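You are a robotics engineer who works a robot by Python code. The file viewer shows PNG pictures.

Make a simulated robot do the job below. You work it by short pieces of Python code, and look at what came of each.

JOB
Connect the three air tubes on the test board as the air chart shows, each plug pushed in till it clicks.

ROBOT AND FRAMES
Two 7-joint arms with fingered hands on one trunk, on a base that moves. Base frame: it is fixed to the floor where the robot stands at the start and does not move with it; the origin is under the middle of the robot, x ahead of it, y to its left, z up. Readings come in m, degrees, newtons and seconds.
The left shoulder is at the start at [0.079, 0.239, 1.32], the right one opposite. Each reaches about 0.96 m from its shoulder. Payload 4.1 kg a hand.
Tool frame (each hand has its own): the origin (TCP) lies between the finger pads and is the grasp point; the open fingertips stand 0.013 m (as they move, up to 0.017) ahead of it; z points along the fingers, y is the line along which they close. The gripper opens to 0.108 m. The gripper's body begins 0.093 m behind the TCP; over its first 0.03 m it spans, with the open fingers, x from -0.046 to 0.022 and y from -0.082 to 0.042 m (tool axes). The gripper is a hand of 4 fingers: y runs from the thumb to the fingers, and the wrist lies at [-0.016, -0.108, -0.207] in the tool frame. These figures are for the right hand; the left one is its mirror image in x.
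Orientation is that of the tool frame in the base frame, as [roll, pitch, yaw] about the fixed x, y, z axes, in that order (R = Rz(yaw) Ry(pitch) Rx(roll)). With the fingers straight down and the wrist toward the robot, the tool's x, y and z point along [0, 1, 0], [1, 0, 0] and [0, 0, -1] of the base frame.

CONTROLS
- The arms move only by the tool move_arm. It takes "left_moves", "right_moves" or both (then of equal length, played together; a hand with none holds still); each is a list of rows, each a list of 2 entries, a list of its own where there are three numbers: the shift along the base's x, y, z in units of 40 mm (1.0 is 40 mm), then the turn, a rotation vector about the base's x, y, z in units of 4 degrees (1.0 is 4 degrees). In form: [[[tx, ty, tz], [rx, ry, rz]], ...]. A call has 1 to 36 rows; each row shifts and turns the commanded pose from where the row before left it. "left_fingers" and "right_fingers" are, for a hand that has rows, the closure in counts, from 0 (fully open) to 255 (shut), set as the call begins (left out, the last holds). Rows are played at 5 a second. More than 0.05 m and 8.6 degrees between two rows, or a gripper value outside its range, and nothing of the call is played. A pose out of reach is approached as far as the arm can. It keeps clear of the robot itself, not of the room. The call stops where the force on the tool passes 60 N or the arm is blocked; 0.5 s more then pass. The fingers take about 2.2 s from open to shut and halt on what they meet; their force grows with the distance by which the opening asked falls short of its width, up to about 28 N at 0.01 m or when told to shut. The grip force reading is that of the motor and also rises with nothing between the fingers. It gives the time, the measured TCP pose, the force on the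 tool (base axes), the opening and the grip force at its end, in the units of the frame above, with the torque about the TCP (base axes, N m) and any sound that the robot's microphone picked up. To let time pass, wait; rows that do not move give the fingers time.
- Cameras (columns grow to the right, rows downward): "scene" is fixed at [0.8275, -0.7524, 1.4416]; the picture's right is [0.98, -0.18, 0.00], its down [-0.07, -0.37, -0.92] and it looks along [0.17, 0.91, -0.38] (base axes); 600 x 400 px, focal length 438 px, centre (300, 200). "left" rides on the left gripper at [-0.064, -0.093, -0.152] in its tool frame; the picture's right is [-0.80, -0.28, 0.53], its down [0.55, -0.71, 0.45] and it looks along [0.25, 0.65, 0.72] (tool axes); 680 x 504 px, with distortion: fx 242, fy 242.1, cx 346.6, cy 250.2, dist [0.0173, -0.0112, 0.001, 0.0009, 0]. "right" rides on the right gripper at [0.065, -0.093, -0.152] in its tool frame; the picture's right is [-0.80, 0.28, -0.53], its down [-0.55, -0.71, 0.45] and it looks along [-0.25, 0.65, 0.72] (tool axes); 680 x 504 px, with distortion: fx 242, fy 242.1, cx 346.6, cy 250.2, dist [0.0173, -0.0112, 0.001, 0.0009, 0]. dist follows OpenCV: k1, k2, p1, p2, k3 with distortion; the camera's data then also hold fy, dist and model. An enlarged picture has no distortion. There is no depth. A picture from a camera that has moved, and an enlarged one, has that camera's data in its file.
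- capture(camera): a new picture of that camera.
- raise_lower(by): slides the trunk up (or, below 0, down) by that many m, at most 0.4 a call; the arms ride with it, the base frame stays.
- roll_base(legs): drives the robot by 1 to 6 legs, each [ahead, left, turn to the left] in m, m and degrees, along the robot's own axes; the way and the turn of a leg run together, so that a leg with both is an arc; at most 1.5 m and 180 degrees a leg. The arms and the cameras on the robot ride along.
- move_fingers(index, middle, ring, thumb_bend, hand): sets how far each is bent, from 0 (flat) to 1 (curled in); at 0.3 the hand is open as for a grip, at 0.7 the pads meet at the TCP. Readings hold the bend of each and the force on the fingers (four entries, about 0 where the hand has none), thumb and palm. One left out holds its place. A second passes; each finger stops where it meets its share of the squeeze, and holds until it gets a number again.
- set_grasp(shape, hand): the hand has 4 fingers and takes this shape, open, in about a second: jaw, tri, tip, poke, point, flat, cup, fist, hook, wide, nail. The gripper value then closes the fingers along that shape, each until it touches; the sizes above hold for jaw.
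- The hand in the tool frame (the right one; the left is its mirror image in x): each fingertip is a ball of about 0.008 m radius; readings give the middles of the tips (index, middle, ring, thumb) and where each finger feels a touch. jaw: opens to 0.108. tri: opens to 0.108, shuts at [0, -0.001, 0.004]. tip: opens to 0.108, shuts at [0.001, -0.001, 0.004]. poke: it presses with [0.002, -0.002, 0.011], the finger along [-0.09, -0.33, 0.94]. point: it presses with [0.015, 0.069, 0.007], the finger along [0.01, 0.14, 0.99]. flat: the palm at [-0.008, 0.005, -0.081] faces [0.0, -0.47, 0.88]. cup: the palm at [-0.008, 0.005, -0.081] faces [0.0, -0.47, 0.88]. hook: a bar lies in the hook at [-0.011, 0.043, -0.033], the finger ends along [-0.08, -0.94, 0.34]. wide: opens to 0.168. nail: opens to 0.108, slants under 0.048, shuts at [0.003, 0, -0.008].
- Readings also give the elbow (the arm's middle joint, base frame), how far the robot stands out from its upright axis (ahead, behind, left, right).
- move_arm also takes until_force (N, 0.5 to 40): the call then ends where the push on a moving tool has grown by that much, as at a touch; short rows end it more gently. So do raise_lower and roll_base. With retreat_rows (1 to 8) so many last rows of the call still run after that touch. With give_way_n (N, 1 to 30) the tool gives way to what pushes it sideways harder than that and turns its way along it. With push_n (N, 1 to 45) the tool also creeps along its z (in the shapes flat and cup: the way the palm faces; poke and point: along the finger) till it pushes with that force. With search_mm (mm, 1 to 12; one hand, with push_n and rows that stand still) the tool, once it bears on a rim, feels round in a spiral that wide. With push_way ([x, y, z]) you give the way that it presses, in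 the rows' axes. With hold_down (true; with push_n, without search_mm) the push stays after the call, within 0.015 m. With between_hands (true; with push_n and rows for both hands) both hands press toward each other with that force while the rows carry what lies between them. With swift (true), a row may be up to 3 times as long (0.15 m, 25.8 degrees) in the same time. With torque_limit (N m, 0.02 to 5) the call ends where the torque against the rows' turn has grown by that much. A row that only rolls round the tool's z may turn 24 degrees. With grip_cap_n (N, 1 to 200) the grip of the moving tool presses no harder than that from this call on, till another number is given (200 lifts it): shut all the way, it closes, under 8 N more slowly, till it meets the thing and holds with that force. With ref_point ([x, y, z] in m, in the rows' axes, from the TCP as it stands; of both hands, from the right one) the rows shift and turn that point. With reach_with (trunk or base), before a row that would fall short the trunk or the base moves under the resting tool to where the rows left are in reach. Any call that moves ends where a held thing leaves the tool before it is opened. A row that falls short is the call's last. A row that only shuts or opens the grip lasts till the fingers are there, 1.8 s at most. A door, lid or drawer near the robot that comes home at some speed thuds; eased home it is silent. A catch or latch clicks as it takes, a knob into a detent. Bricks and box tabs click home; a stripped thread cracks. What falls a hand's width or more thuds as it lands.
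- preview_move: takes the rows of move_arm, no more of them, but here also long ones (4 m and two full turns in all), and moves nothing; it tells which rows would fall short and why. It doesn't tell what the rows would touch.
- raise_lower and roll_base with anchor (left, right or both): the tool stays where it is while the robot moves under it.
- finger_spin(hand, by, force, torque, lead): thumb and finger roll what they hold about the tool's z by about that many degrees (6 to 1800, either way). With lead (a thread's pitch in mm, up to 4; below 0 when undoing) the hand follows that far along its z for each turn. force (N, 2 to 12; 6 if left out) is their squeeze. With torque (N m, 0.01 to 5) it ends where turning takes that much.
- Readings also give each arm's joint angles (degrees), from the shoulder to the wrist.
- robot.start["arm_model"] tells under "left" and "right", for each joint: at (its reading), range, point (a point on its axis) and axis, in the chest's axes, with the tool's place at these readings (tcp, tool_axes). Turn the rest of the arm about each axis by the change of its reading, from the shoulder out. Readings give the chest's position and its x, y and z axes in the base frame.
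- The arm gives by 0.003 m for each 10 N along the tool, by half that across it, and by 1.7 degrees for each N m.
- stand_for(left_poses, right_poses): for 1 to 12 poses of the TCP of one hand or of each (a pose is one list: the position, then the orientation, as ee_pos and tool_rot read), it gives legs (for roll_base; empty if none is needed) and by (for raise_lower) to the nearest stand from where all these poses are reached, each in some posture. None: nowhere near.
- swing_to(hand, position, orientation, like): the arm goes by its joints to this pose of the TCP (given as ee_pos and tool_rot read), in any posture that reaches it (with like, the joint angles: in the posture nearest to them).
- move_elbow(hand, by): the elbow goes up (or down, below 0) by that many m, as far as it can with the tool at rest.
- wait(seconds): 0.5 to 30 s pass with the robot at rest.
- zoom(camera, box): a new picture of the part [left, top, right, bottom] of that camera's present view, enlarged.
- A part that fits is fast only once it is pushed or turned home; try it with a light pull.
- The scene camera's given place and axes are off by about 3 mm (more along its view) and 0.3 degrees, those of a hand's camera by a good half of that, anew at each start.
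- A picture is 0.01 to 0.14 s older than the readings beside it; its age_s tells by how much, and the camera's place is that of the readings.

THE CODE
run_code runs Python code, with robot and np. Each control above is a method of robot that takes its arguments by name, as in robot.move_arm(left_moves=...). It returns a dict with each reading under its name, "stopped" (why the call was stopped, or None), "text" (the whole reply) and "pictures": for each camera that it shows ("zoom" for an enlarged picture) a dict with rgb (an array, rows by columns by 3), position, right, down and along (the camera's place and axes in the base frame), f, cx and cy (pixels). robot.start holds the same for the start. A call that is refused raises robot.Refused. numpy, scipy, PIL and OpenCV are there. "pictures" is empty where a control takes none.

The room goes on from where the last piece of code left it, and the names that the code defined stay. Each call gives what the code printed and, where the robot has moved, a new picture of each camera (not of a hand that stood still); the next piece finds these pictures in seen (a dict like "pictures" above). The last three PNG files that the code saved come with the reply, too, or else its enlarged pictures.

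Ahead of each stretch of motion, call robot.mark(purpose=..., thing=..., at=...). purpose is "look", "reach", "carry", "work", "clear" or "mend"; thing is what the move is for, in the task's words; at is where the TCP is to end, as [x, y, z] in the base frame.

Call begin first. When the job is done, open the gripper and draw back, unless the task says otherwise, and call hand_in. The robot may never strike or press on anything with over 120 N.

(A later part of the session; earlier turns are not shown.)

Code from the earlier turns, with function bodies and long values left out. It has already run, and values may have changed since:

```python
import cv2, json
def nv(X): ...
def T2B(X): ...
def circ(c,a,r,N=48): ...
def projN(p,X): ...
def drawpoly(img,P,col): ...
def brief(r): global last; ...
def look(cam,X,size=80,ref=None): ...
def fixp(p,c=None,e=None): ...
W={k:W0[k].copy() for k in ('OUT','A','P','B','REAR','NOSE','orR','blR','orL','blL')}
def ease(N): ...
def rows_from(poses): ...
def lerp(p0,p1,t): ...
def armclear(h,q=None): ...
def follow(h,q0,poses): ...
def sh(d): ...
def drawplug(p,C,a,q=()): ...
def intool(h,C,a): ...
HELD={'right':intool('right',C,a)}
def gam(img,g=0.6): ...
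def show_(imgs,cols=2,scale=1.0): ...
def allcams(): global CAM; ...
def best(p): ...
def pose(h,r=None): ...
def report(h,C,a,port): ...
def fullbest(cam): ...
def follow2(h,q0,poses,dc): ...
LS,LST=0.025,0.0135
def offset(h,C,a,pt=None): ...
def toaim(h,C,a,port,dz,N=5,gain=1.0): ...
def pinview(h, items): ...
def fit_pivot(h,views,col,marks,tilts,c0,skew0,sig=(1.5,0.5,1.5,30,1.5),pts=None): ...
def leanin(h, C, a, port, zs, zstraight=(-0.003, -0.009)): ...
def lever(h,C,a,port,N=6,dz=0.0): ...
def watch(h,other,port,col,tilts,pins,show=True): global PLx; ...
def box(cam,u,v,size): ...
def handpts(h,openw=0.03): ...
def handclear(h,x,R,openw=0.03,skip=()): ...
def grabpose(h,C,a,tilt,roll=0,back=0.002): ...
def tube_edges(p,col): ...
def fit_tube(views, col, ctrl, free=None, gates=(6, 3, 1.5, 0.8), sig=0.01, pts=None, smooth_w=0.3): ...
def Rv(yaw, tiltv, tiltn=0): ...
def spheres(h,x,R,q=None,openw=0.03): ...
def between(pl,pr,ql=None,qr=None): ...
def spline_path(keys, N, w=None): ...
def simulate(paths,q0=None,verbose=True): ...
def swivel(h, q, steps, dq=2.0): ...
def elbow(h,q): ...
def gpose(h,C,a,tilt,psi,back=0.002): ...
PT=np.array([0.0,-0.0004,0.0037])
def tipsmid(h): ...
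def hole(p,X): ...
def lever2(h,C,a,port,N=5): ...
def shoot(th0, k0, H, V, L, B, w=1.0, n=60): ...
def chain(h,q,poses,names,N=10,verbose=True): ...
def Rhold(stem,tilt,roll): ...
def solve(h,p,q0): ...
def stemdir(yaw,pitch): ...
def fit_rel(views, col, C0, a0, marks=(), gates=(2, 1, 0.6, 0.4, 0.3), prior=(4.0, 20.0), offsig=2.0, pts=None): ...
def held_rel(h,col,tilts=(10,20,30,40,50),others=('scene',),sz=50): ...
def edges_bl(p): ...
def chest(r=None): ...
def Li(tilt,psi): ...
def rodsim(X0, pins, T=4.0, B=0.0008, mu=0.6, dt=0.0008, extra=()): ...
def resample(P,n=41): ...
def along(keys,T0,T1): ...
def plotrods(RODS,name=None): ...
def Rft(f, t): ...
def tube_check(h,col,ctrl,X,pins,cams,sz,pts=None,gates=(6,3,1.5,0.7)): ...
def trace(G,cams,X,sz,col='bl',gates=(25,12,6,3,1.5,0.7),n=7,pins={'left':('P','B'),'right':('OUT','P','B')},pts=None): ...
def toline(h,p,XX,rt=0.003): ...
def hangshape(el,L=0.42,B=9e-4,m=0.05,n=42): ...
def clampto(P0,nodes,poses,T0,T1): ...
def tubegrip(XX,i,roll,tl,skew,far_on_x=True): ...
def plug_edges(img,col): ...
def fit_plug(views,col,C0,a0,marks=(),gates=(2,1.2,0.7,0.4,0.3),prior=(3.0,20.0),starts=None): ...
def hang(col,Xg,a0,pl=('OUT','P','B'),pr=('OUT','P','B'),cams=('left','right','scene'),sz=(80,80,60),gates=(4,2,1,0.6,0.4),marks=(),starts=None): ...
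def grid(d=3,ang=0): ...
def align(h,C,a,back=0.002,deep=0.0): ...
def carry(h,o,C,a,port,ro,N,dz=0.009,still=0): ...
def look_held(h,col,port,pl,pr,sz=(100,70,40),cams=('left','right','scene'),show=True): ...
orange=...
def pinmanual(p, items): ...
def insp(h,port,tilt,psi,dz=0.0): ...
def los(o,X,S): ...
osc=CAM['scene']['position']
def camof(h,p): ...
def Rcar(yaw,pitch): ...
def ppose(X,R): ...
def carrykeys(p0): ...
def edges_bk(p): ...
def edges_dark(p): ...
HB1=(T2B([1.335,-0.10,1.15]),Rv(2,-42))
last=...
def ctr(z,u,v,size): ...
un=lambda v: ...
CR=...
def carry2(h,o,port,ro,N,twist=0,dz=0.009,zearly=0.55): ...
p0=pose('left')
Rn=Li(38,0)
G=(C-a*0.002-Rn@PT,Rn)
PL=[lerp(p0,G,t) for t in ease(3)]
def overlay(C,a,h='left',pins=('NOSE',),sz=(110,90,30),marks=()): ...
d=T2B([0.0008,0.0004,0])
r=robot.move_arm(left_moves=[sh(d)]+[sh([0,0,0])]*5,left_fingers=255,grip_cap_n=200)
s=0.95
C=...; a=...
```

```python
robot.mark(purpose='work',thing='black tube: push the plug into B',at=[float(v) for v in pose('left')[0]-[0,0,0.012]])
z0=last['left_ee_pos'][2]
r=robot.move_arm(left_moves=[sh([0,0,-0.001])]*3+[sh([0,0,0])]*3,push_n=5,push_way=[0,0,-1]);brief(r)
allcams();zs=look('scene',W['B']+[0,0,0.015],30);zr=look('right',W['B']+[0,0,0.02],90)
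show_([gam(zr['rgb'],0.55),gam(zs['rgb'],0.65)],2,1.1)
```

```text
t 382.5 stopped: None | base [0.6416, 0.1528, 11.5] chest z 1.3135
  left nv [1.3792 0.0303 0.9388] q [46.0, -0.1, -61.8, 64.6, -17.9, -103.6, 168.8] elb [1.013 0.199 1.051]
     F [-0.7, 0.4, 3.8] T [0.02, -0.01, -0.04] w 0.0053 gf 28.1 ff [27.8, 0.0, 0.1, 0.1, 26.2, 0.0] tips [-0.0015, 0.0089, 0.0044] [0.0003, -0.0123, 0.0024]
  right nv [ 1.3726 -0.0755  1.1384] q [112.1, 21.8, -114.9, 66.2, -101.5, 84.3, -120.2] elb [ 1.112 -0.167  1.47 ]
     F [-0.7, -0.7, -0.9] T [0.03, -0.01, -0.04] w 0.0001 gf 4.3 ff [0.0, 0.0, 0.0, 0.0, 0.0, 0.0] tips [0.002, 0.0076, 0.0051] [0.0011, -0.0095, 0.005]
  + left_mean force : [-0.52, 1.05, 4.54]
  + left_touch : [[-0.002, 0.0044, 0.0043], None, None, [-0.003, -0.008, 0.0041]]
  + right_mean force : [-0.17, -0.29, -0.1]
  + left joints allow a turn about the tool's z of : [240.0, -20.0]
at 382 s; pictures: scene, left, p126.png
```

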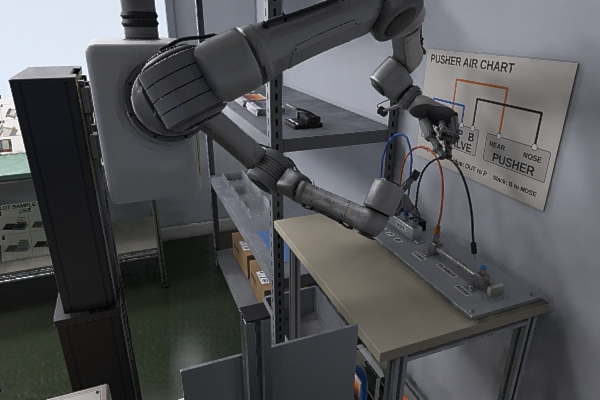

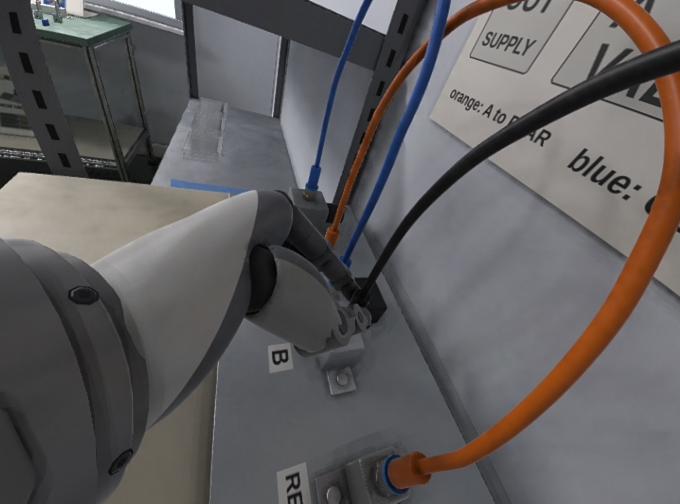

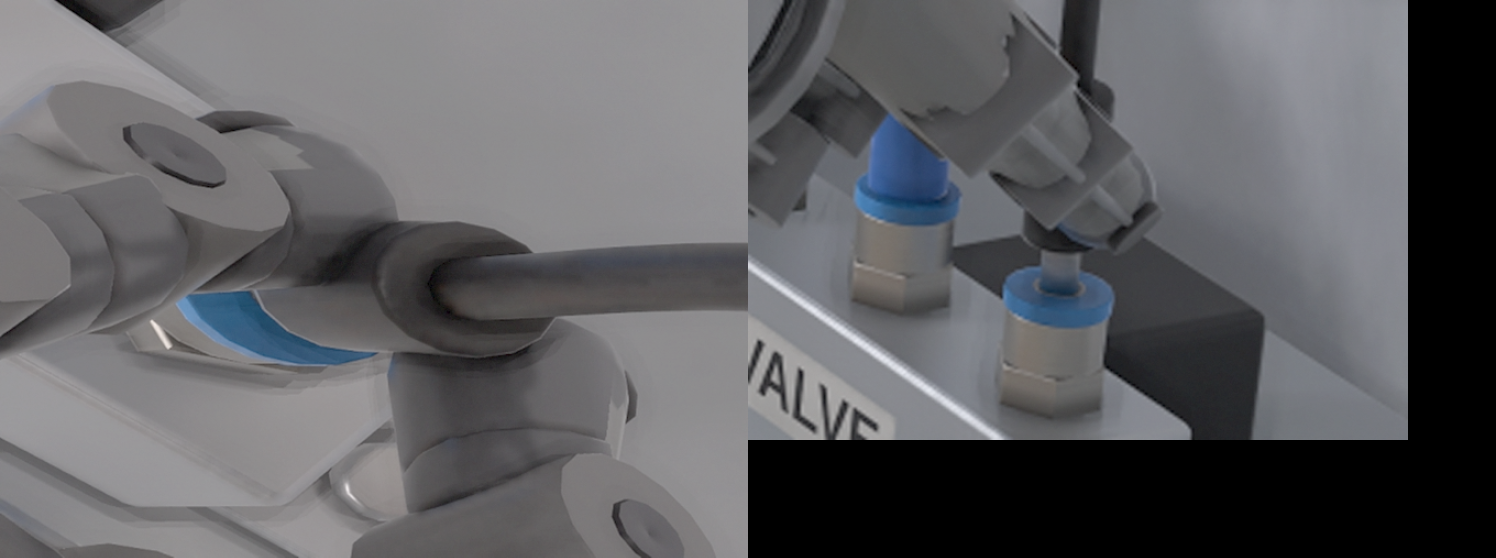

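```python
d=T2B([0.0008,0.0004,0])
r=robot.move_arm(left_moves=[sh([0,0,0])]*3+[sh(d/2)]*2+[sh([0,0,0])]*7,push_n=23,push_way=[0,0,-1]);brief(r)
allcams();zs=look('scene',W['B']+[0,0,0.012],30);zr=look('right',W['B']+[0,0,0.015],90)
show_([gam(zr['rgb'],0.55),gam(zs['rgb'],0.65)],2,1.1)
```

```text
t 385.4 stopped: None | base [0.6416, 0.1528, 11.5] chest z 1.3138
  left nv [1.3802 0.0292 0.9285] q [45.6, -0.7, -62.2, 62.1, -18.5, -101.5, 170.3] elb [1.01  0.196 1.052]
     F [0.1, 2.7, 23.1] T [-0.01, -0.08, 0.03] w 0.0054 gf 28.2 ff [31.7, 0.1, 0.1, 0.0, 28.1, 0.0] tips [-0.0015, 0.0089, 0.0044] [-0.0001, -0.0121, 0.0017]
  right nv [ 1.3721 -0.0768  1.1386] q [111.9, 21.7, -114.9, 65.9, -101.5, 84.2, -120.4] elb [ 1.11  -0.168  1.47 ]
     F [-0.5, -1.1, -1.5] T [0.03, 0.0, 0.0] w 0.0001 gf 4.2 ff [0.1, 0.0, 0.0, 0.1, 0.0, 0.0] tips [0.002, 0.0076, 0.0051] [0.0011, -0.0095, 0.005]
  + left_mean force : [0.28, 2.14, 19.39]
  + left_touch : [[-0.0022, 0.0049, 0.0047], None, None, [-0.0022, -0.007, 0.0024]]
  + right_mean force : [-0.08, -0.1, -0.64]
  + left joints allow a turn about the tool's z of : [240.0, -20.0]
  + heard : snap
at 385 s; pictures: scene, left, p127.png
```

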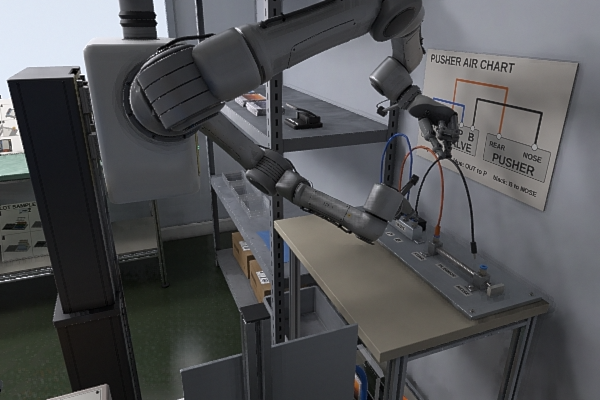

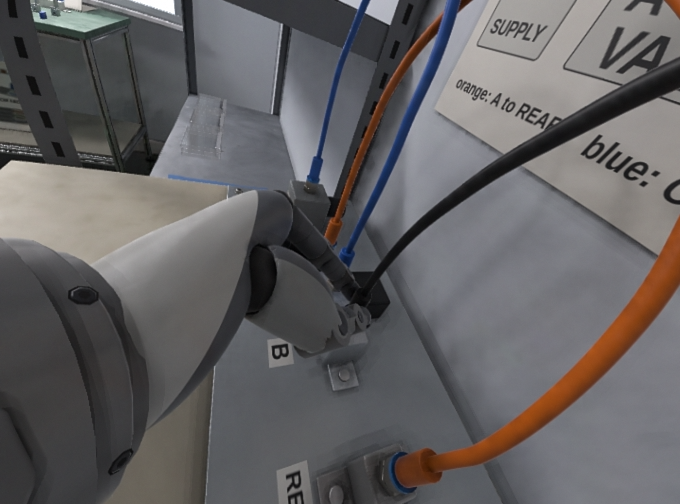

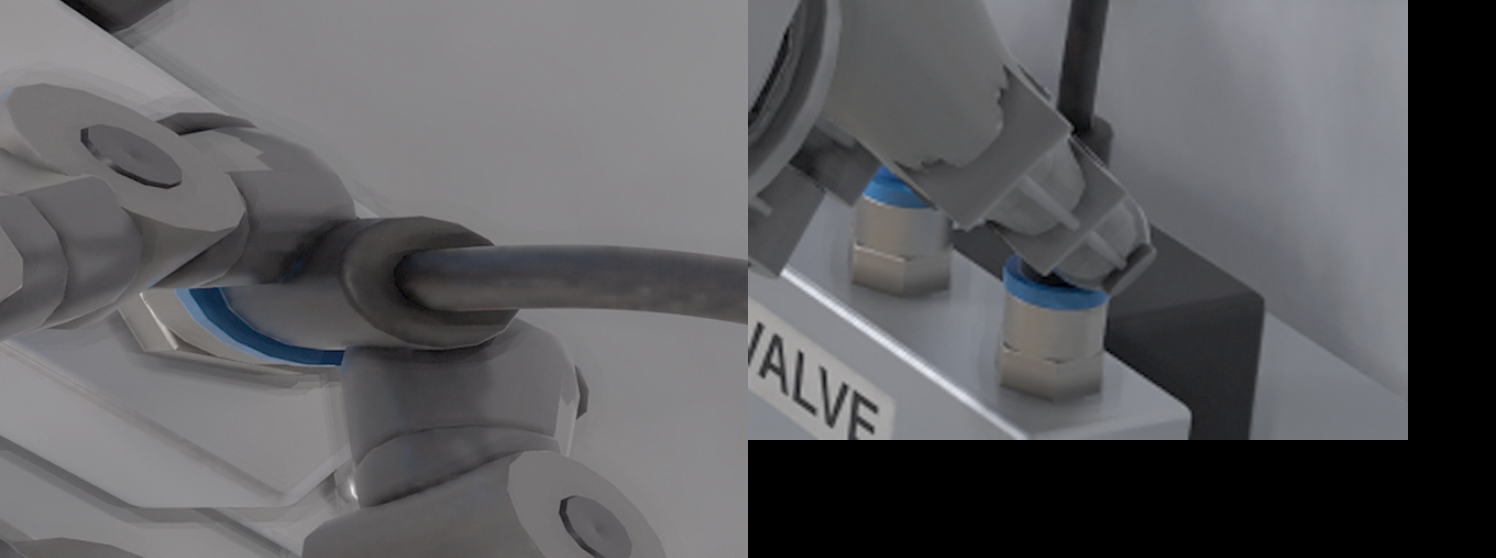

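```python
x,R=pose('left')
robot.mark(purpose='work',thing='black tube: light pull on the plug in B',at=[float(v) for v in x+[0,0,0.003]])
r=robot.move_arm(left_moves=[sh([0,0,0.00195])]*7+[sh([0,0,0])]*2);brief(r)
x,R=pose('right');Xg=HB1[0]*0+x+R@(Rv(2,-42).T@(CR-T2B([1.3374,-0.0993,1.1496])))
CR2,aR2,ims,V=hang('bk',Xg,un(T2B([0.02,-0.25,-0.96])),pr=('NOSE',),cams=('right','scene'),sz=(80,50,40),gates=(8,4,2,1,0.6,0.4),starts=grid(6,10))
zs=look('scene',W['B']+[0,0,0.012],30)
show_(ims+[gam(zs['rgb'],0.65)],3,0.95)
```

```text
t 387.7 stopped: None | base [0.6415, 0.1528, 11.5] chest z 1.3141
  left nv [1.382  0.0298 0.9294] q [45.4, -0.6, -61.5, 63.2, -18.8, -102.4, 169.0] elb [1.013 0.197 1.05 ]
     F [-3.8, -0.5, -0.1] T [0.06, 0.04, -0.01] w 0.0054 gf 28.3 ff [26.7, 0.0, 0.0, 0.0, 26.5, 0.0] tips [-0.0015, 0.0089, 0.0044] [0.0, -0.0127, 0.0017]
  right nv [ 1.3745 -0.0756  1.1385] q [112.2, 21.9, -114.9, 66.4, -101.5, 84.4, -120.1] elb [ 1.111 -0.169  1.471]
     F [0.0, 0.2, 0.0] T [0.03, -0.02, 0.0] w 0.0001 gf 4.7 ff [0.0, 0.0, 0.0, 0.0, 0.1, 0.0] tips [0.002, 0.0076, 0.0051] [0.0011, -0.0095, 0.005]
  + left_mean force : [-1.74, -0.25, 0.03]
  + left_touch : [[-0.0023, 0.0049, 0.0048], None, None, [-0.0016, -0.0082, 0.004]]
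  + right_mean force : [-0.3, 0.16, -0.65]
  + left joints allow a turn about the tool's z of : [240.0, -20.0]
right pinned by ['NOSE'] [ 0.2   0.17 -0.08  0.04 -0.02  0.04]
plug [ 1.3675 -0.2196  0.9545] axis [ 0.011 -0.316 -0.949] pitch 71.5
at 388 s; pictures: scene, p128.png
```

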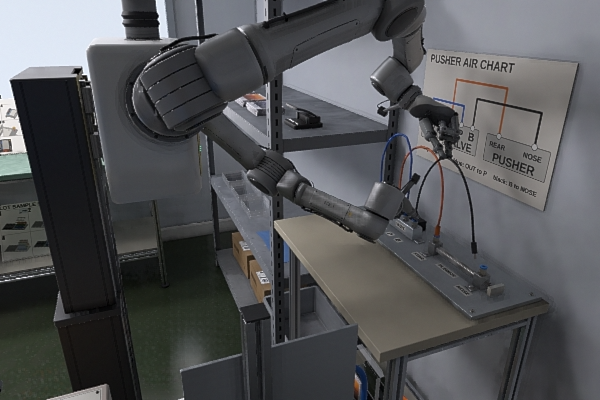

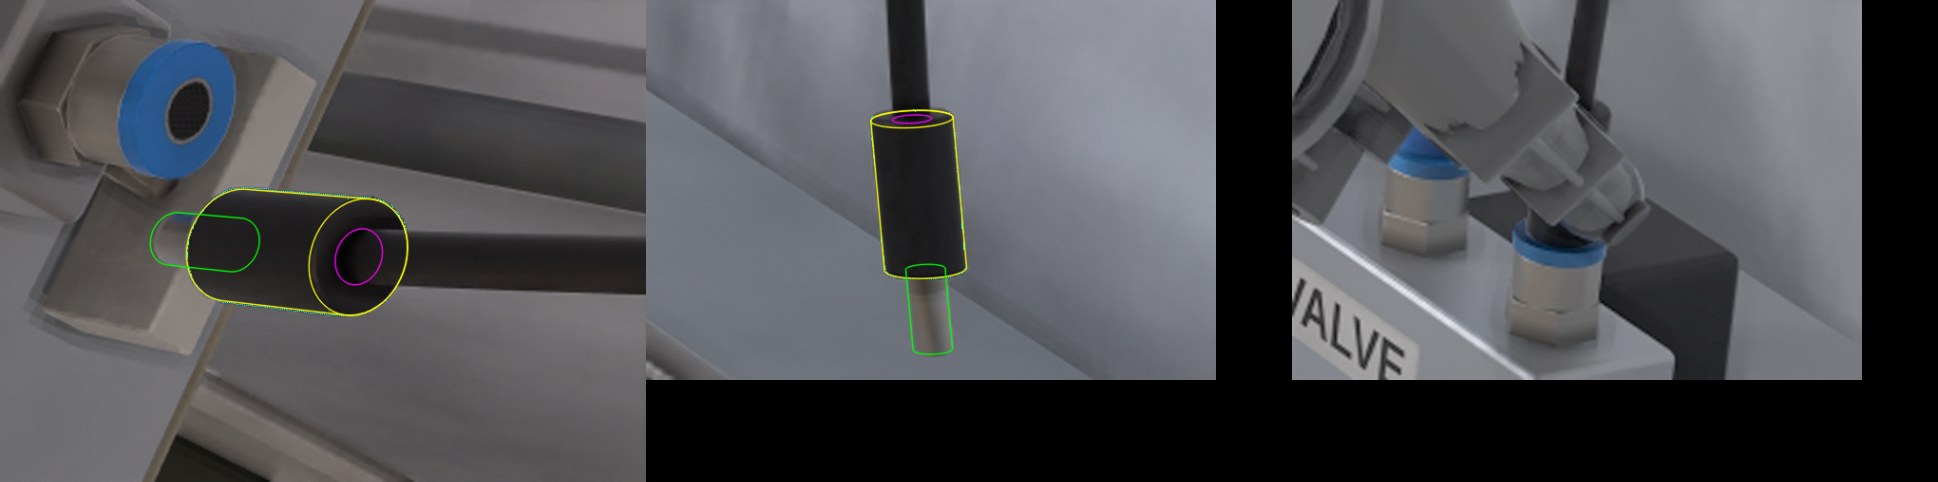

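```python
r=robot.move_arm(left_moves=[sh(T2B([-0.0003,0,0.0018]))]*2+[sh([0,0,0])]*2);brief(r)
allcams();zs=look('scene',W['B']+[0,0,0.012],30)
show_([gam(zs['rgb'],0.65)],1,1.0)
```

```text
t 389.0 stopped: None | base [0.6416, 0.1528, 11.5] chest z 1.3146
  left nv [1.3821 0.0299 0.9321] q [45.5, -0.6, -61.4, 63.6, -18.9, -102.8, 168.8] elb [1.009 0.198 1.048]
     F [-1.1, 0.2, -5.8] T [0.02, 0.08, 0.01] w 0.0054 gf 28.0 ff [25.8, 0.1, 0.0, 0.0, 25.0, 0.1] tips [-0.001, 0.0089, 0.0052] [0.0, -0.0127, 0.0017]
  right nv [ 1.375  -0.0755  1.1382] q [112.3, 22.0, -114.9, 66.6, -101.5, 84.4, -120.0] elb [ 1.11  -0.169  1.467]
     F [-0.4, -0.5, -1.0] T [0.01, 0.0, 0.01] w 0.0001 gf 4.2 ff [0.1, 0.0, 0.0, 0.0, 0.0, 0.1] tips [0.002, 0.0076, 0.0051] [0.0011, -0.0095, 0.005]
  + left_mean force : [-1.29, 0.4, -6.41]
  + left_touch : [[-0.0007, 0.0056, 0.0048], None, None, [-0.0012, -0.0082, 0.0037]]
  + right_mean force : [0.0, 0.11, -0.79]
  + left joints allow a turn about the tool's z of : [240.0, -20.0]
at 389 s; pictures: scene, p129.png
```

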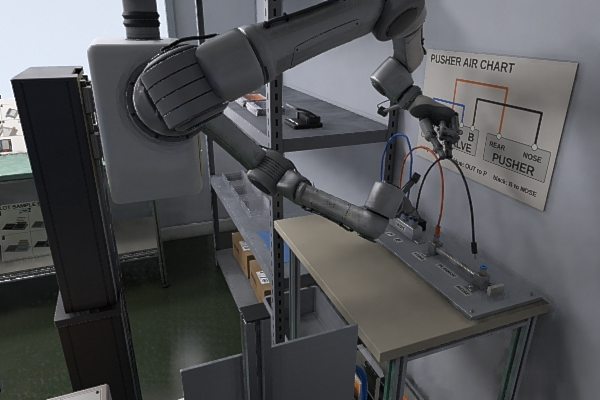

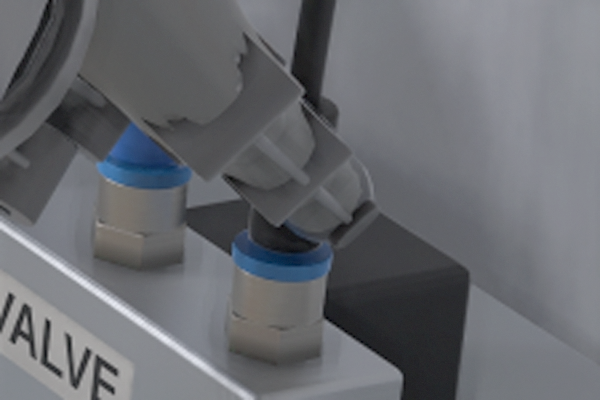

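```python
qL=np.array(last['left_joint angles']);qR=np.array(last['right_joint angles']);pr0=pose('right');pl0=pose('left')
Xc=pr0[0]+pr0[1]@PT
def leg(Xc,t0,C,a,n=40):
    p0,p3=Xc,C-a*LS/2;p1=p0+t0*0.07;p2=p3-a*0.09;t=np.linspace(0,1,n)[:,None]
    return (1-t)**3*p0+3*(1-t)**2*t*p1+3*(1-t)*t**2*p2+t**3*p3
legR=leg(Xc,un(T2B([0,-1,0.05])),CR2,aR2);legL=leg(Xc,un(T2B([0,1,-0.2])),W['B']+[0,0,0.0125],np.array([0,0,-1.]))
HN=(T2B([1.376,-0.11,1.118]),Rv(-8,-31));qN=follow('right',qR,[lerp(pr0,HN,t) for t in np.linspace(0,1,6)])[-1];print('hanger',np.round(qN))
for psi in (42,48,55,62):
    G=gpose('left',CR2,aR2,38,psi);o=G[1][:,2]-aR2*(aR2@G[1][:,2]);o/=np.linalg.norm(o);pre=(G[0]-o*0.03,G[1])
    ob=pl0[1][:,2].copy();ob[2]*=0.7;ob/=np.linalg.norm(ob);b1=(pl0[0]-ob*0.045,pl0[1])
    PL=spline_path([pl0,b1,(T2B([1.315,-0.07,0.965]),lerp(b1,pre,0.5)[1]),pre],20,w=[0.06,0.11,0.12])
    pH=insp('left','NOSE',38,psi,0.0225);pI=insp('left','NOSE',38,psi)
    qs=follow('left',qL,PL+[G]+[lerp(G,pH,t) for t in (0.25,0.5,0.75,1)]+[pI])
    print('psi',psi,'pre',np.round(qs[20]),'grip',np.round(qs[21]),'ins',np.round(qs[-1]),'arm',min(armclear('left',q) for q in qs))
    print('   between',min(between(p,pr0,q,qR)[0] for p,q in zip(PL+[G],qs)),between(pI,HN,qs[-1],qN),'legR',min(toline('left',p,legR[:-6]) for p in PL+[G]),'legL',min(toline('left',p,legL[:-6]) for p in PL),'orange',min(toline('left',p,orange,0.004) for p in PL[3:]+[G,pI]),'hand',min(handclear('left',*p)[0] for p in PL[3:]+[G]))
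    S=spheres('left',*pH,qs[-2],0.0125);print('   los scene',los(osc,W['NOSE']+[0,0,0.01],S),'right',los(camof('right',HN)['position'],W['NOSE']+[0,0,0.045],S))
    pv=robot.preview_move(left_moves=rows_from(PL[::2]+[G,pH,pI]));print('  ',pv['text'][:160].replace('\n',' | '))
```

```text
hanger [ 111.   32. -114.   76. -104.   75. -114.]
psi 42 pre [ 47.  -2. -72.  69. -20. -68. 171.] grip [ 50.  -5. -71.  62. -18. -65. 172.] ins [ 58. -16. -75.  41. -11. -66. 161.] arm (0.059, 'rpost')
   between 0.042 (0.116, 36, 12) legR 0.039 legL 0.034 orange 0.037 hand (0.022, 'ports', 0)
   los scene (0.008, 12) right (-0.004, 36)
   every row is in reach | left fingertips at the last pose, as now bent (base frame): [[1.411, 0.042, 0.93], [1.353, 0.063, 0.964], [1.338, 0.071, 0.955], [1.397, 0
psi 48 pre [ 47.   1. -73.  71. -20. -62. 170.] grip [ 50.  -2. -72.  64. -19. -59. 170.] ins [ 57. -11. -77.  47. -10. -62. 159.] arm (0.047, 'rpost')
   between 0.042 (0.106, 73, 12) legR 0.039 legL 0.034 orange 0.037 hand (0.022, 'ports', 0)
   los scene (0.008, 12) right (-0.009, 36)
   every row is in reach | left fingertips at the last pose, as now bent (base frame): [[1.412, 0.042, 0.93], [1.357, 0.068, 0.964], [1.342, 0.078, 0.955], [1.396, 0
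psi 55 pre [ 47.   5. -74.  71. -21. -54. 169.] grip [ 50.   1. -73.  65. -20. -52. 170.] ins [ 58.  -7. -78.  51.  -9. -56. 156.] arm (0.028, 'rpost')
   between 0.042 (0.093, 73, 12) legR 0.039 legL 0.034 orange 0.032 hand (0.022, 'ports', 0)
   los scene (0.008, 12) right (-0.01, 36)
   every row is in reach | left fingertips at the last pose, as now bent (base frame): [[1.412, 0.041, 0.93], [1.361, 0.074, 0.964], [1.348, 0.085, 0.955], [1.395, 0
psi 62 pre [ 48.   7. -75.  71. -23. -45. 169.] grip [ 50.   4. -74.  65. -22. -43. 169.] ins [ 59.  -3. -81.  55.  -6. -50. 154.] arm (0.009, 'rpost')
   between 0.042 (0.08, 73, 12) legR 0.039 legL 0.034 orange 0.028 hand (0.022, 'ports', 0)
   los scene (0.008, 12) right (-0.009, 37)
   every row is in reach | left fingertips at the last pose, as now bent (base frame): [[1.413, 0.04, 0.93], [1.366, 0.079, 0.964], [1.354, 0.091, 0.955], [1.394, 0.
at 389 s; pictures: scene
```

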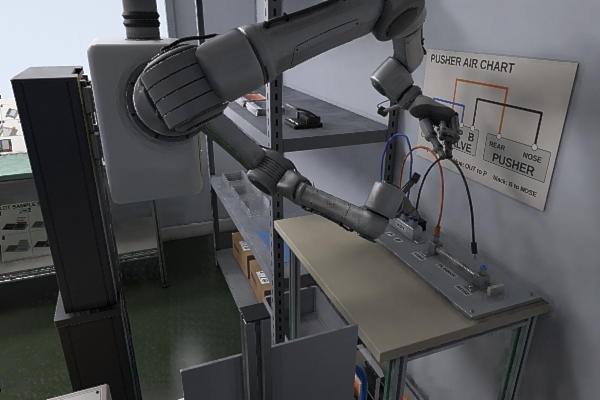

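```python
x,R=pose('left')
robot.mark(purpose='clear',thing='black tube: let go of the plug in B',at=[float(v) for v in x-[0,0,0.002]])
r=robot.move_arm(left_moves=[sh([0,0,-0.0035])]+[sh([0,0,0])]*4,left_fingers=203);brief(r)
PSI=48;pl0=pose('left')
G=gpose('left',CR2,aR2,38,PSI);o=G[1][:,2]-aR2*(aR2@G[1][:,2]);o/=np.linalg.norm(o);pre=(G[0]-o*0.03,G[1])
ob=pl0[1][:,2].copy();ob[2]*=0.7;ob/=np.linalg.norm(ob);b1=(pl0[0]-ob*0.04,pl0[1])
PL=spline_path([pl0,b1,(T2B([1.318,-0.07,0.962]),lerp(b1,pre,0.5)[1]),pre],19,w=[0.06,0.11,0.12])
qs=simulate({'left':PL});print(np.abs(np.array(rows_from(PL))).max(0))
pv=robot.preview_move(left_moves=rows_from(PL));print(pv['text'][:30])
if 'every row is in reach' in pv['text'] and r['left_gripper_width']>0.018:
    robot.mark(purpose='reach',thing='black tube: plug for NOSE',at=[float(v) for v in pre[0]])
    r=robot.move_arm(left_moves=rows_from(PL));brief(r)
    C,a,ims,V=hang('bk',CR2,aR2,pl=('NOSE',),pr=('NOSE',),sz=(120,50,40),gates=(3,2,1,0.6,0.4),starts=grid(2,6))
    show_(ims+[gam(v['rgb'],0.65) for v in V],3,0.95)
```

```text
t 390.5 stopped: None | base [0.6416, 0.1528, 11.5] chest z 1.3133
  left nv [1.3811 0.0308 0.9314] q [45.4, -0.6, -61.4, 63.3, -19.1, -102.4, 169.0] elb [1.009 0.199 1.048]
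     F [0.5, 0.5, 0.3] T [-0.03, 0.03, 0.02] w 0.0232 gf 0.0 ff [0.1, 0.0, 0.0, 0.0, 0.0, 0.0] tips [-0.0012, 0.0181, 0.0037] [0.0011, -0.0205, 0.002]
  right nv [ 1.3743 -0.0757  1.1382] q [112.1, 21.9, -114.9, 66.3, -101.5, 84.3, -120.2] elb [ 1.108 -0.168  1.471]
     F [-0.4, -0.2, -0.8] T [0.0, 0.03, 0.0] w 0.0001 gf 4.5 ff [0.0, 0.1, 0.1, 0.0, 0.0, 0.0] tips [0.002, 0.0076, 0.0051] [0.0011, -0.0095, 0.005]
  + left_mean force : [0.05, 0.15, -0.66]
  + right_mean force : [-0.15, -0.13, -0.57]
  + left joints allow a turn about the tool's z of : [240.0, -20.0]
left end q [ 47.   1. -73.  70. -20. -61. 170.] arm (0.05, 'rpost') hand (0.02, 'ports', 0) max dq 4.6
between ((0.043, 52, 12), 0)
[[0.2129 0.5927 0.1111]
 [0.445  0.3364 1.4269]]
every row is in reach
left fin
t 394.9 stopped: None | base [0.6416, 0.1528, 11.5] chest z 1.3132
  left nv [ 1.3471 -0.1964  0.9515] q [43.2, -1.2, -67.5, 69.4, -23.6, -59.2, 164.8] elb [0.994 0.193 1.038]
     F [0.3, 0.9, -0.1] T [-0.05, -0.03, 0.0] w 0.0232 gf 0.1 ff [0.0, 0.0, 0.1, 0.0, 0.0, 0.0] tips [0.0, 0.0194, 0.0045] [0.0011, -0.0205, 0.002]
  right nv [ 1.3742 -0.0758  1.1384] q [112.2, 21.9, -114.9, 66.3, -101.5, 84.3, -120.2] elb [ 1.108 -0.168  1.471]
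     F [0.5, 0.0, -0.7] T [0.01, 0.01, 0.02] w 0.0001 gf 4.7 ff [0.1, 0.0, 0.0, 0.0, 0.0, 0.0] tips [0.002, 0.0076, 0.0051] [0.0011, -0.0095, 0.005]
  + left joints allow a turn about the tool's z of : [50.0, -60.0]
no port seen
right pinned by ['NOSE'] [ 0.2   0.15 -0.06  0.03 -0.03  0.04]
plug [ 1.3677 -0.2189  0.9543] axis [ 0.012 -0.321 -0.947] pitch 71.3
at 395 s; pictures: scene, left, p130.png
```

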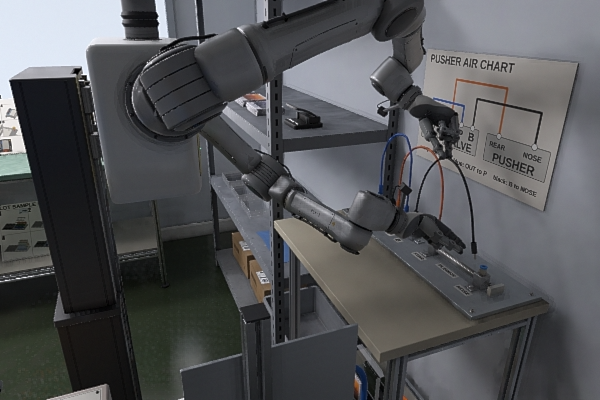

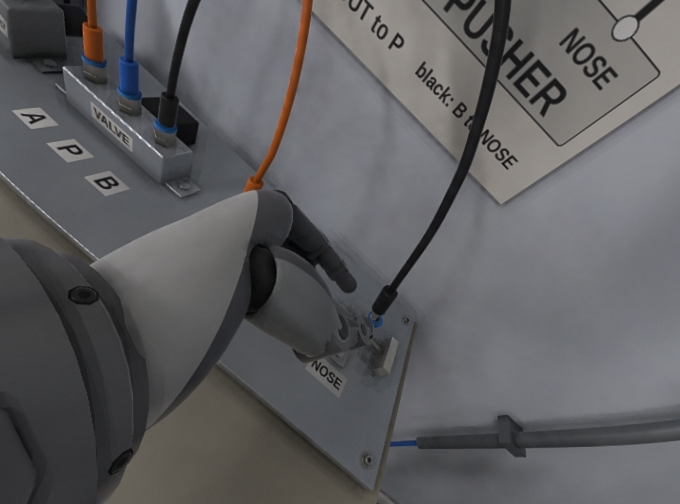

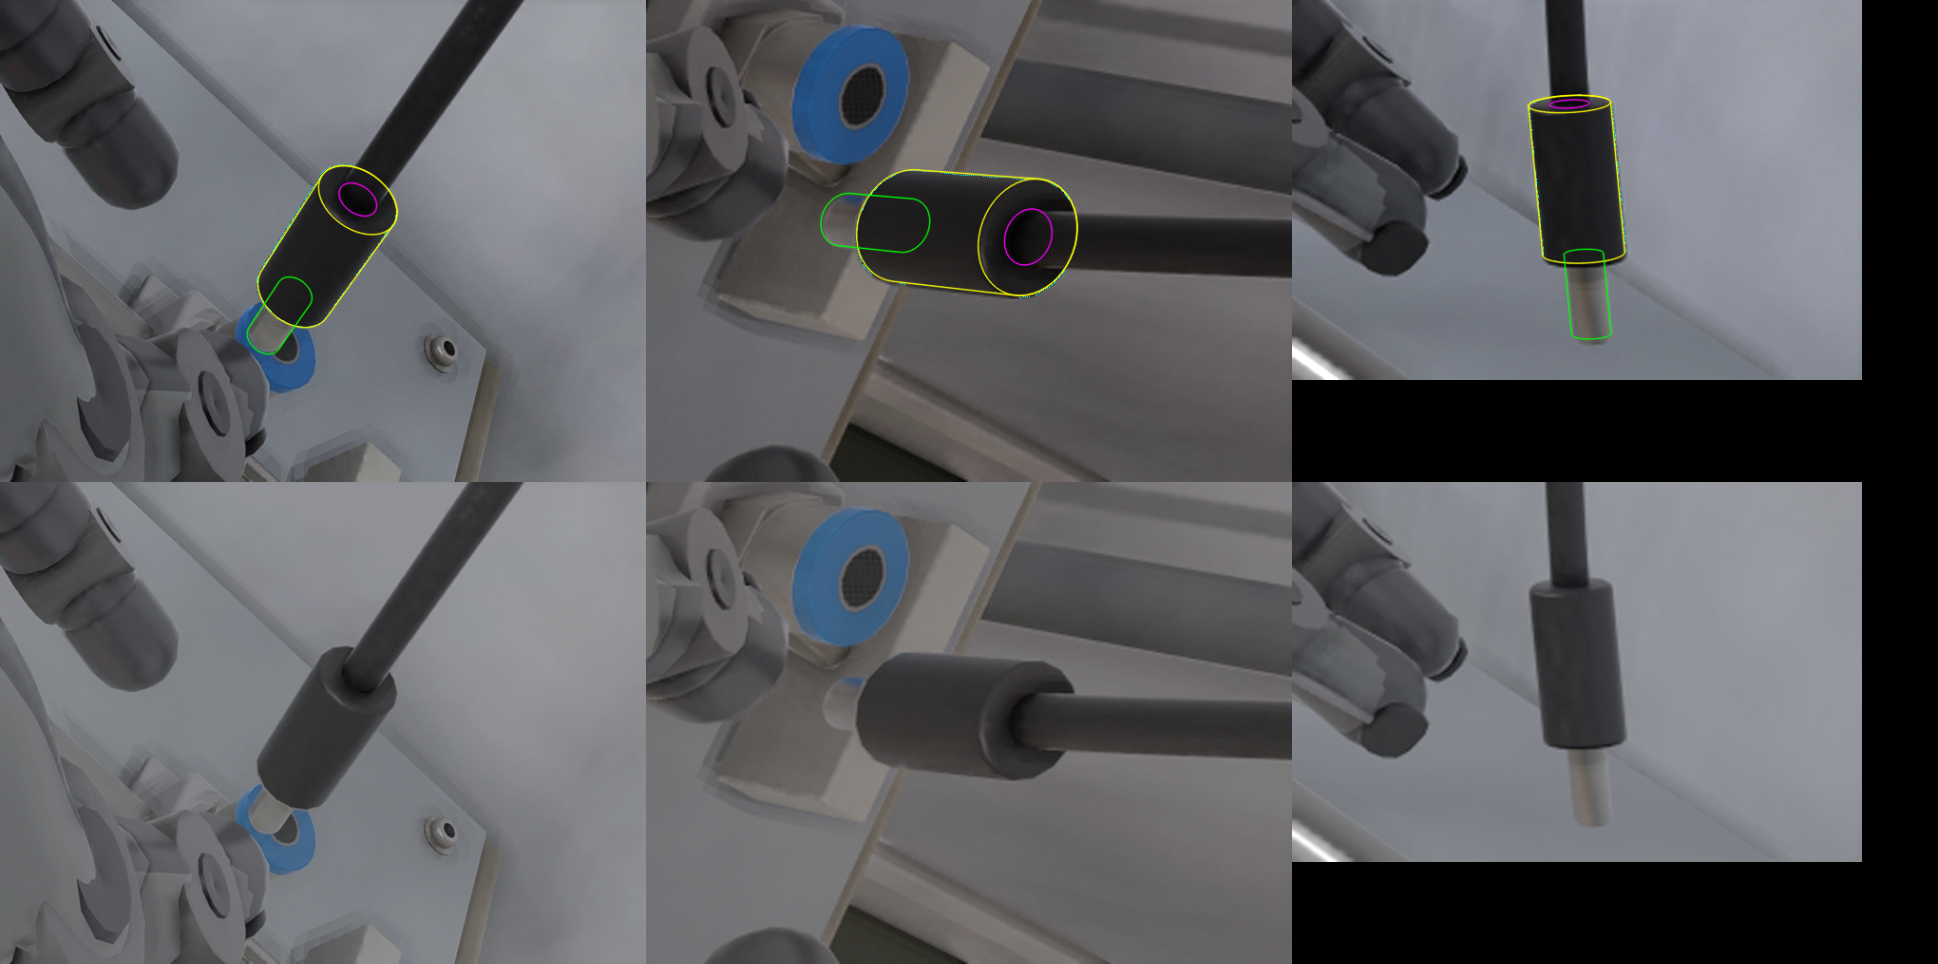

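```python
G=gpose('left',C,a,38,PSI);o=G[1][:,2]-a*(a@G[1][:,2]);o/=np.linalg.norm(o);G=(G[0]+o*0.0006,G[1])
PL=[lerp(pose('left'),G,t) for t in ease(5)]
robot.mark(purpose='reach',thing='black tube: plug for NOSE',at=[float(v) for v in G[0]])
r=robot.move_arm(left_moves=rows_from(PL));brief(r)
C,a=overlay(C,a,pins=(),sz=(110,50,36));print(nv(C),nv(a))
```

```text
t 396.5 stopped: None | base [0.6415, 0.1528, 11.5] chest z 1.3133
  left nv [ 1.366  -0.2156  0.9592] q [50.3, -2.2, -72.7, 63.5, -18.7, -58.6, 171.4] elb [1.024 0.178 1.065]
     F [0.2, -0.1, 0.4] T [-0.02, -0.01, 0.01] w 0.0232 gf 0.1 ff [0.1, 0.1, 0.1, 0.0, 0.0, 0.0] tips [0.0, 0.0194, 0.0045] [0.0011, -0.0205, 0.002]
  right nv [ 1.3742 -0.076   1.1384] q [112.2, 21.9, -114.9, 66.4, -101.5, 84.3, -120.2] elb [ 1.108 -0.168  1.471]
     F [-0.2, -0.3, -0.1] T [0.02, 0.01, 0.01] w 0.0001 gf 4.6 ff [0.0, 0.0, 0.0, 0.1, 0.1, 0.0] tips [0.002, 0.0076, 0.0051] [0.0011, -0.0095, 0.005]
  + left joints allow a turn about the tool's z of : [40.0, -50.0]
left pinch from plug centre: along stem -4.0, across 0.6, deeper 0.5 mm
[ 1.367  -0.2199  0.954 ] [ 0.0148 -0.3255 -0.9454]
at 396 s; pictures: scene, left, p131.png
```

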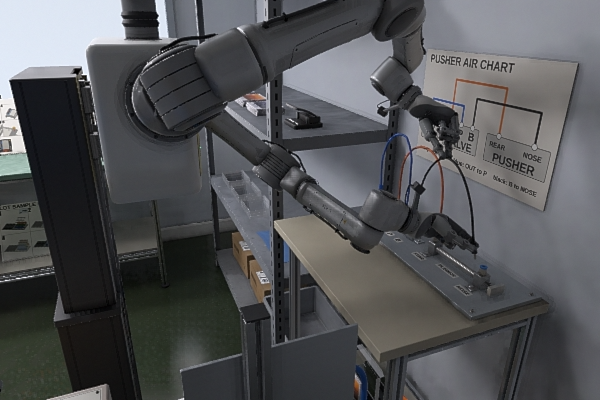

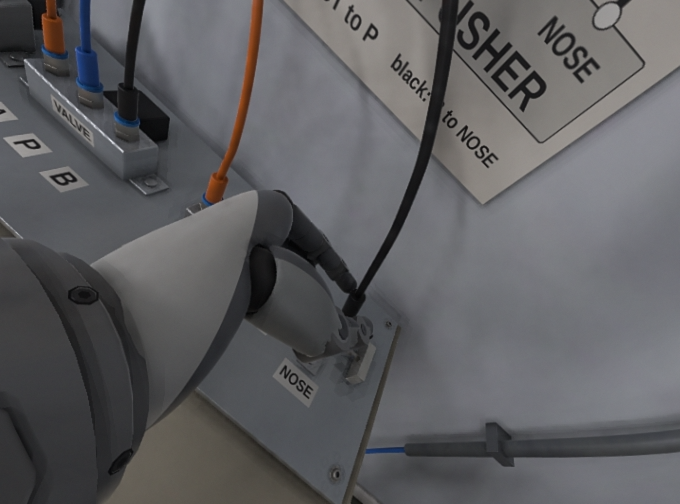

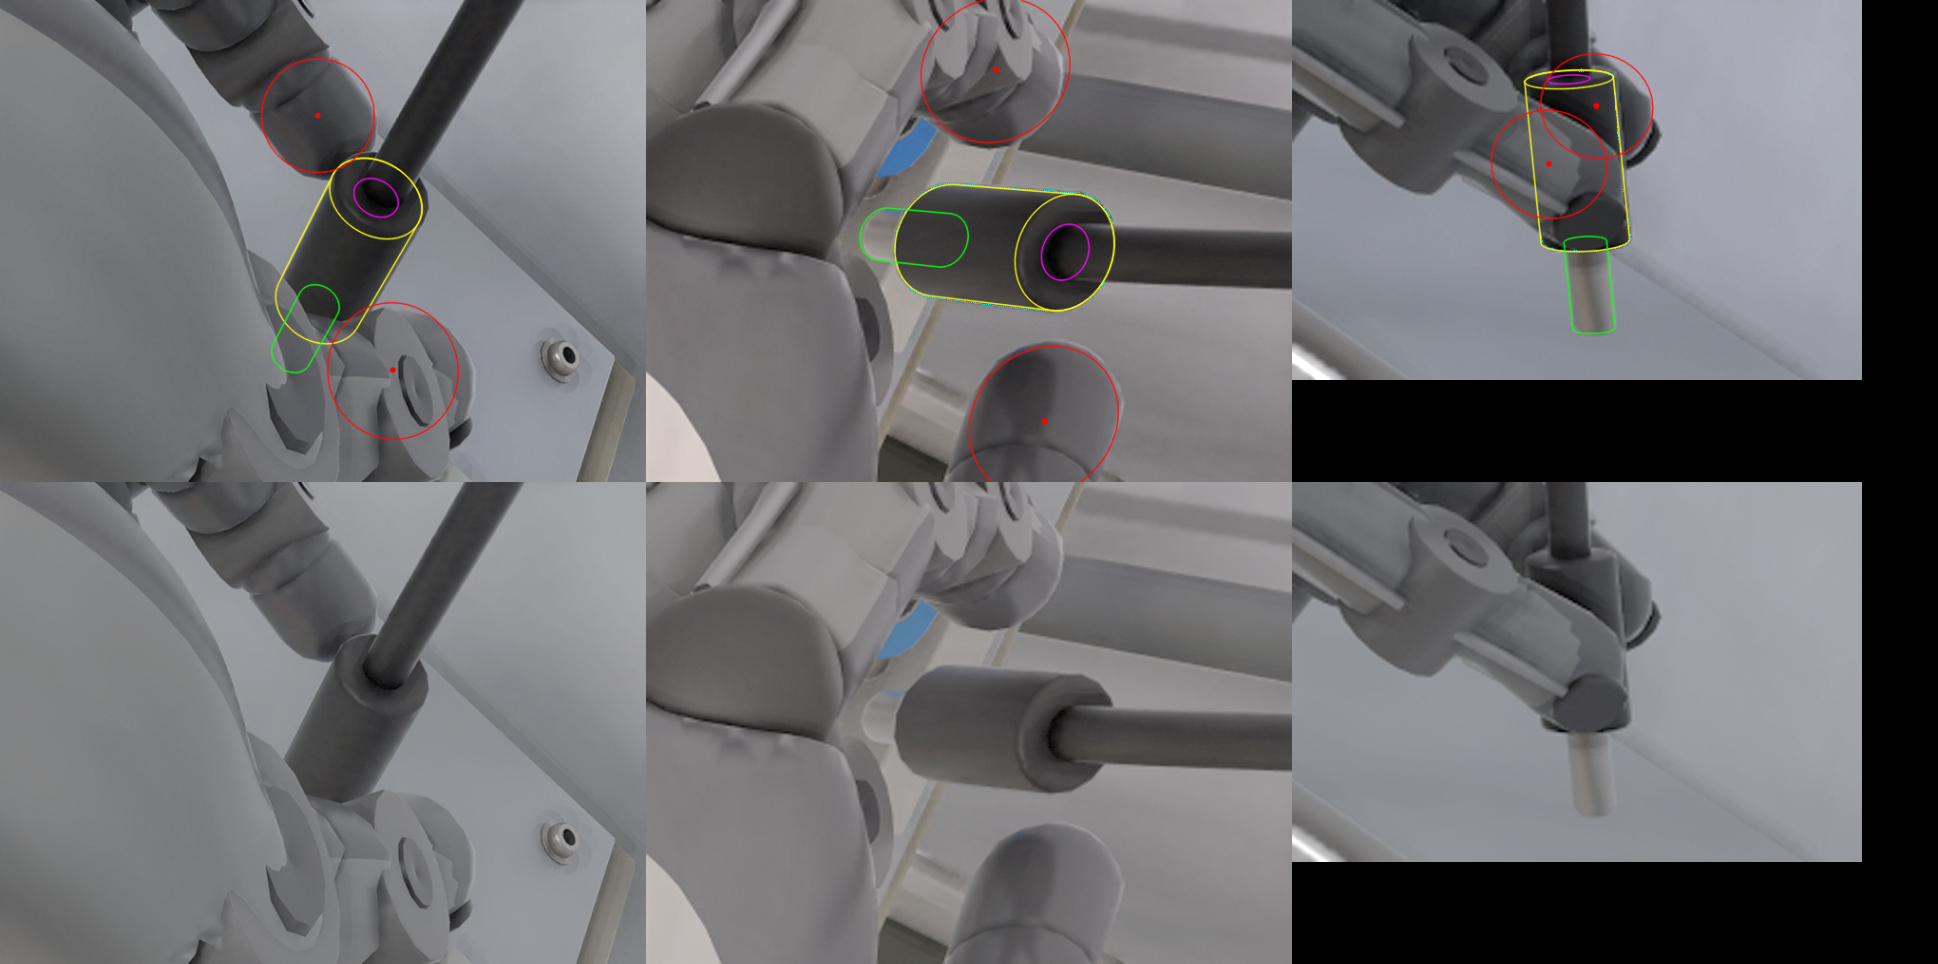

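```python
robot.mark(purpose='reach',thing='black tube: grip the plug for NOSE',at=[float(v) for v in pose('left')[0]])
r=robot.move_arm(left_moves=[sh([0,0,0])]*5,left_fingers=255,grip_cap_n=200);brief(r)
C,a,ims,V=hang('bk',C,a,pl=(),pr=(),sz=(110,50,36),gates=(2,1,0.6,0.4),starts=grid(1.5,6))
offset('left',C,a,tipsmid('left'));HELD['left']=intool('left',C,a)
show_(ims+[gam(v['rgb'],0.6) for v in V],3,0.95)
```

```text
t 398.8 stopped: None | base [0.6416, 0.1528, 11.5] chest z 1.3133
  left nv [ 1.366  -0.2156  0.9591] q [50.3, -2.2, -72.7, 63.5, -18.7, -58.6, 171.3] elb [1.024 0.178 1.065]
     F [-0.1, -0.3, -0.3] T [-0.02, 0.0, 0.03] w 0.0072 gf 28.1 ff [27.0, 0.1, 0.1, 0.0, 26.8, 0.1] tips [-0.0016, 0.0118, 0.0039] [-0.0021, -0.0086, 0.0026]
  right nv [ 1.3743 -0.076   1.1384] q [112.2, 21.9, -114.9, 66.3, -101.5, 84.3, -120.2] elb [ 1.108 -0.168  1.471]
     F [0.9, -0.1, -0.9] T [0.0, -0.01, 0.0] w 0.0001 gf 4.5 ff [0.1, 0.1, 0.0, 0.0, 0.1, 0.0] tips [0.002, 0.0076, 0.0051] [0.0011, -0.0095, 0.005]
  + left_mean force : [-0.07, -0.1, -0.17]
  + left_touch : [[0.0003, 0.0081, 0.0032], None, None, [0.0007, -0.0046, 0.0024]]
  + right_mean force : [-0.04, 0.03, -0.45]
  + left joints allow a turn about the tool's z of : [40.0, -50.0]
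no port seen
no port seen
plug [ 1.3674 -0.2184  0.9541] axis [ 0.011 -0.322 -0.947] pitch 71.2
left pinch from plug centre: along stem -4.1, across 0.3, deeper 2.3 mm
left plug in tool: centre [2.8 1.2 4. ] axis [ 0.788 -0.004  0.616] tilt 38.0 skew -0.3
at 399 s; pictures: scene, left, p132.png
```

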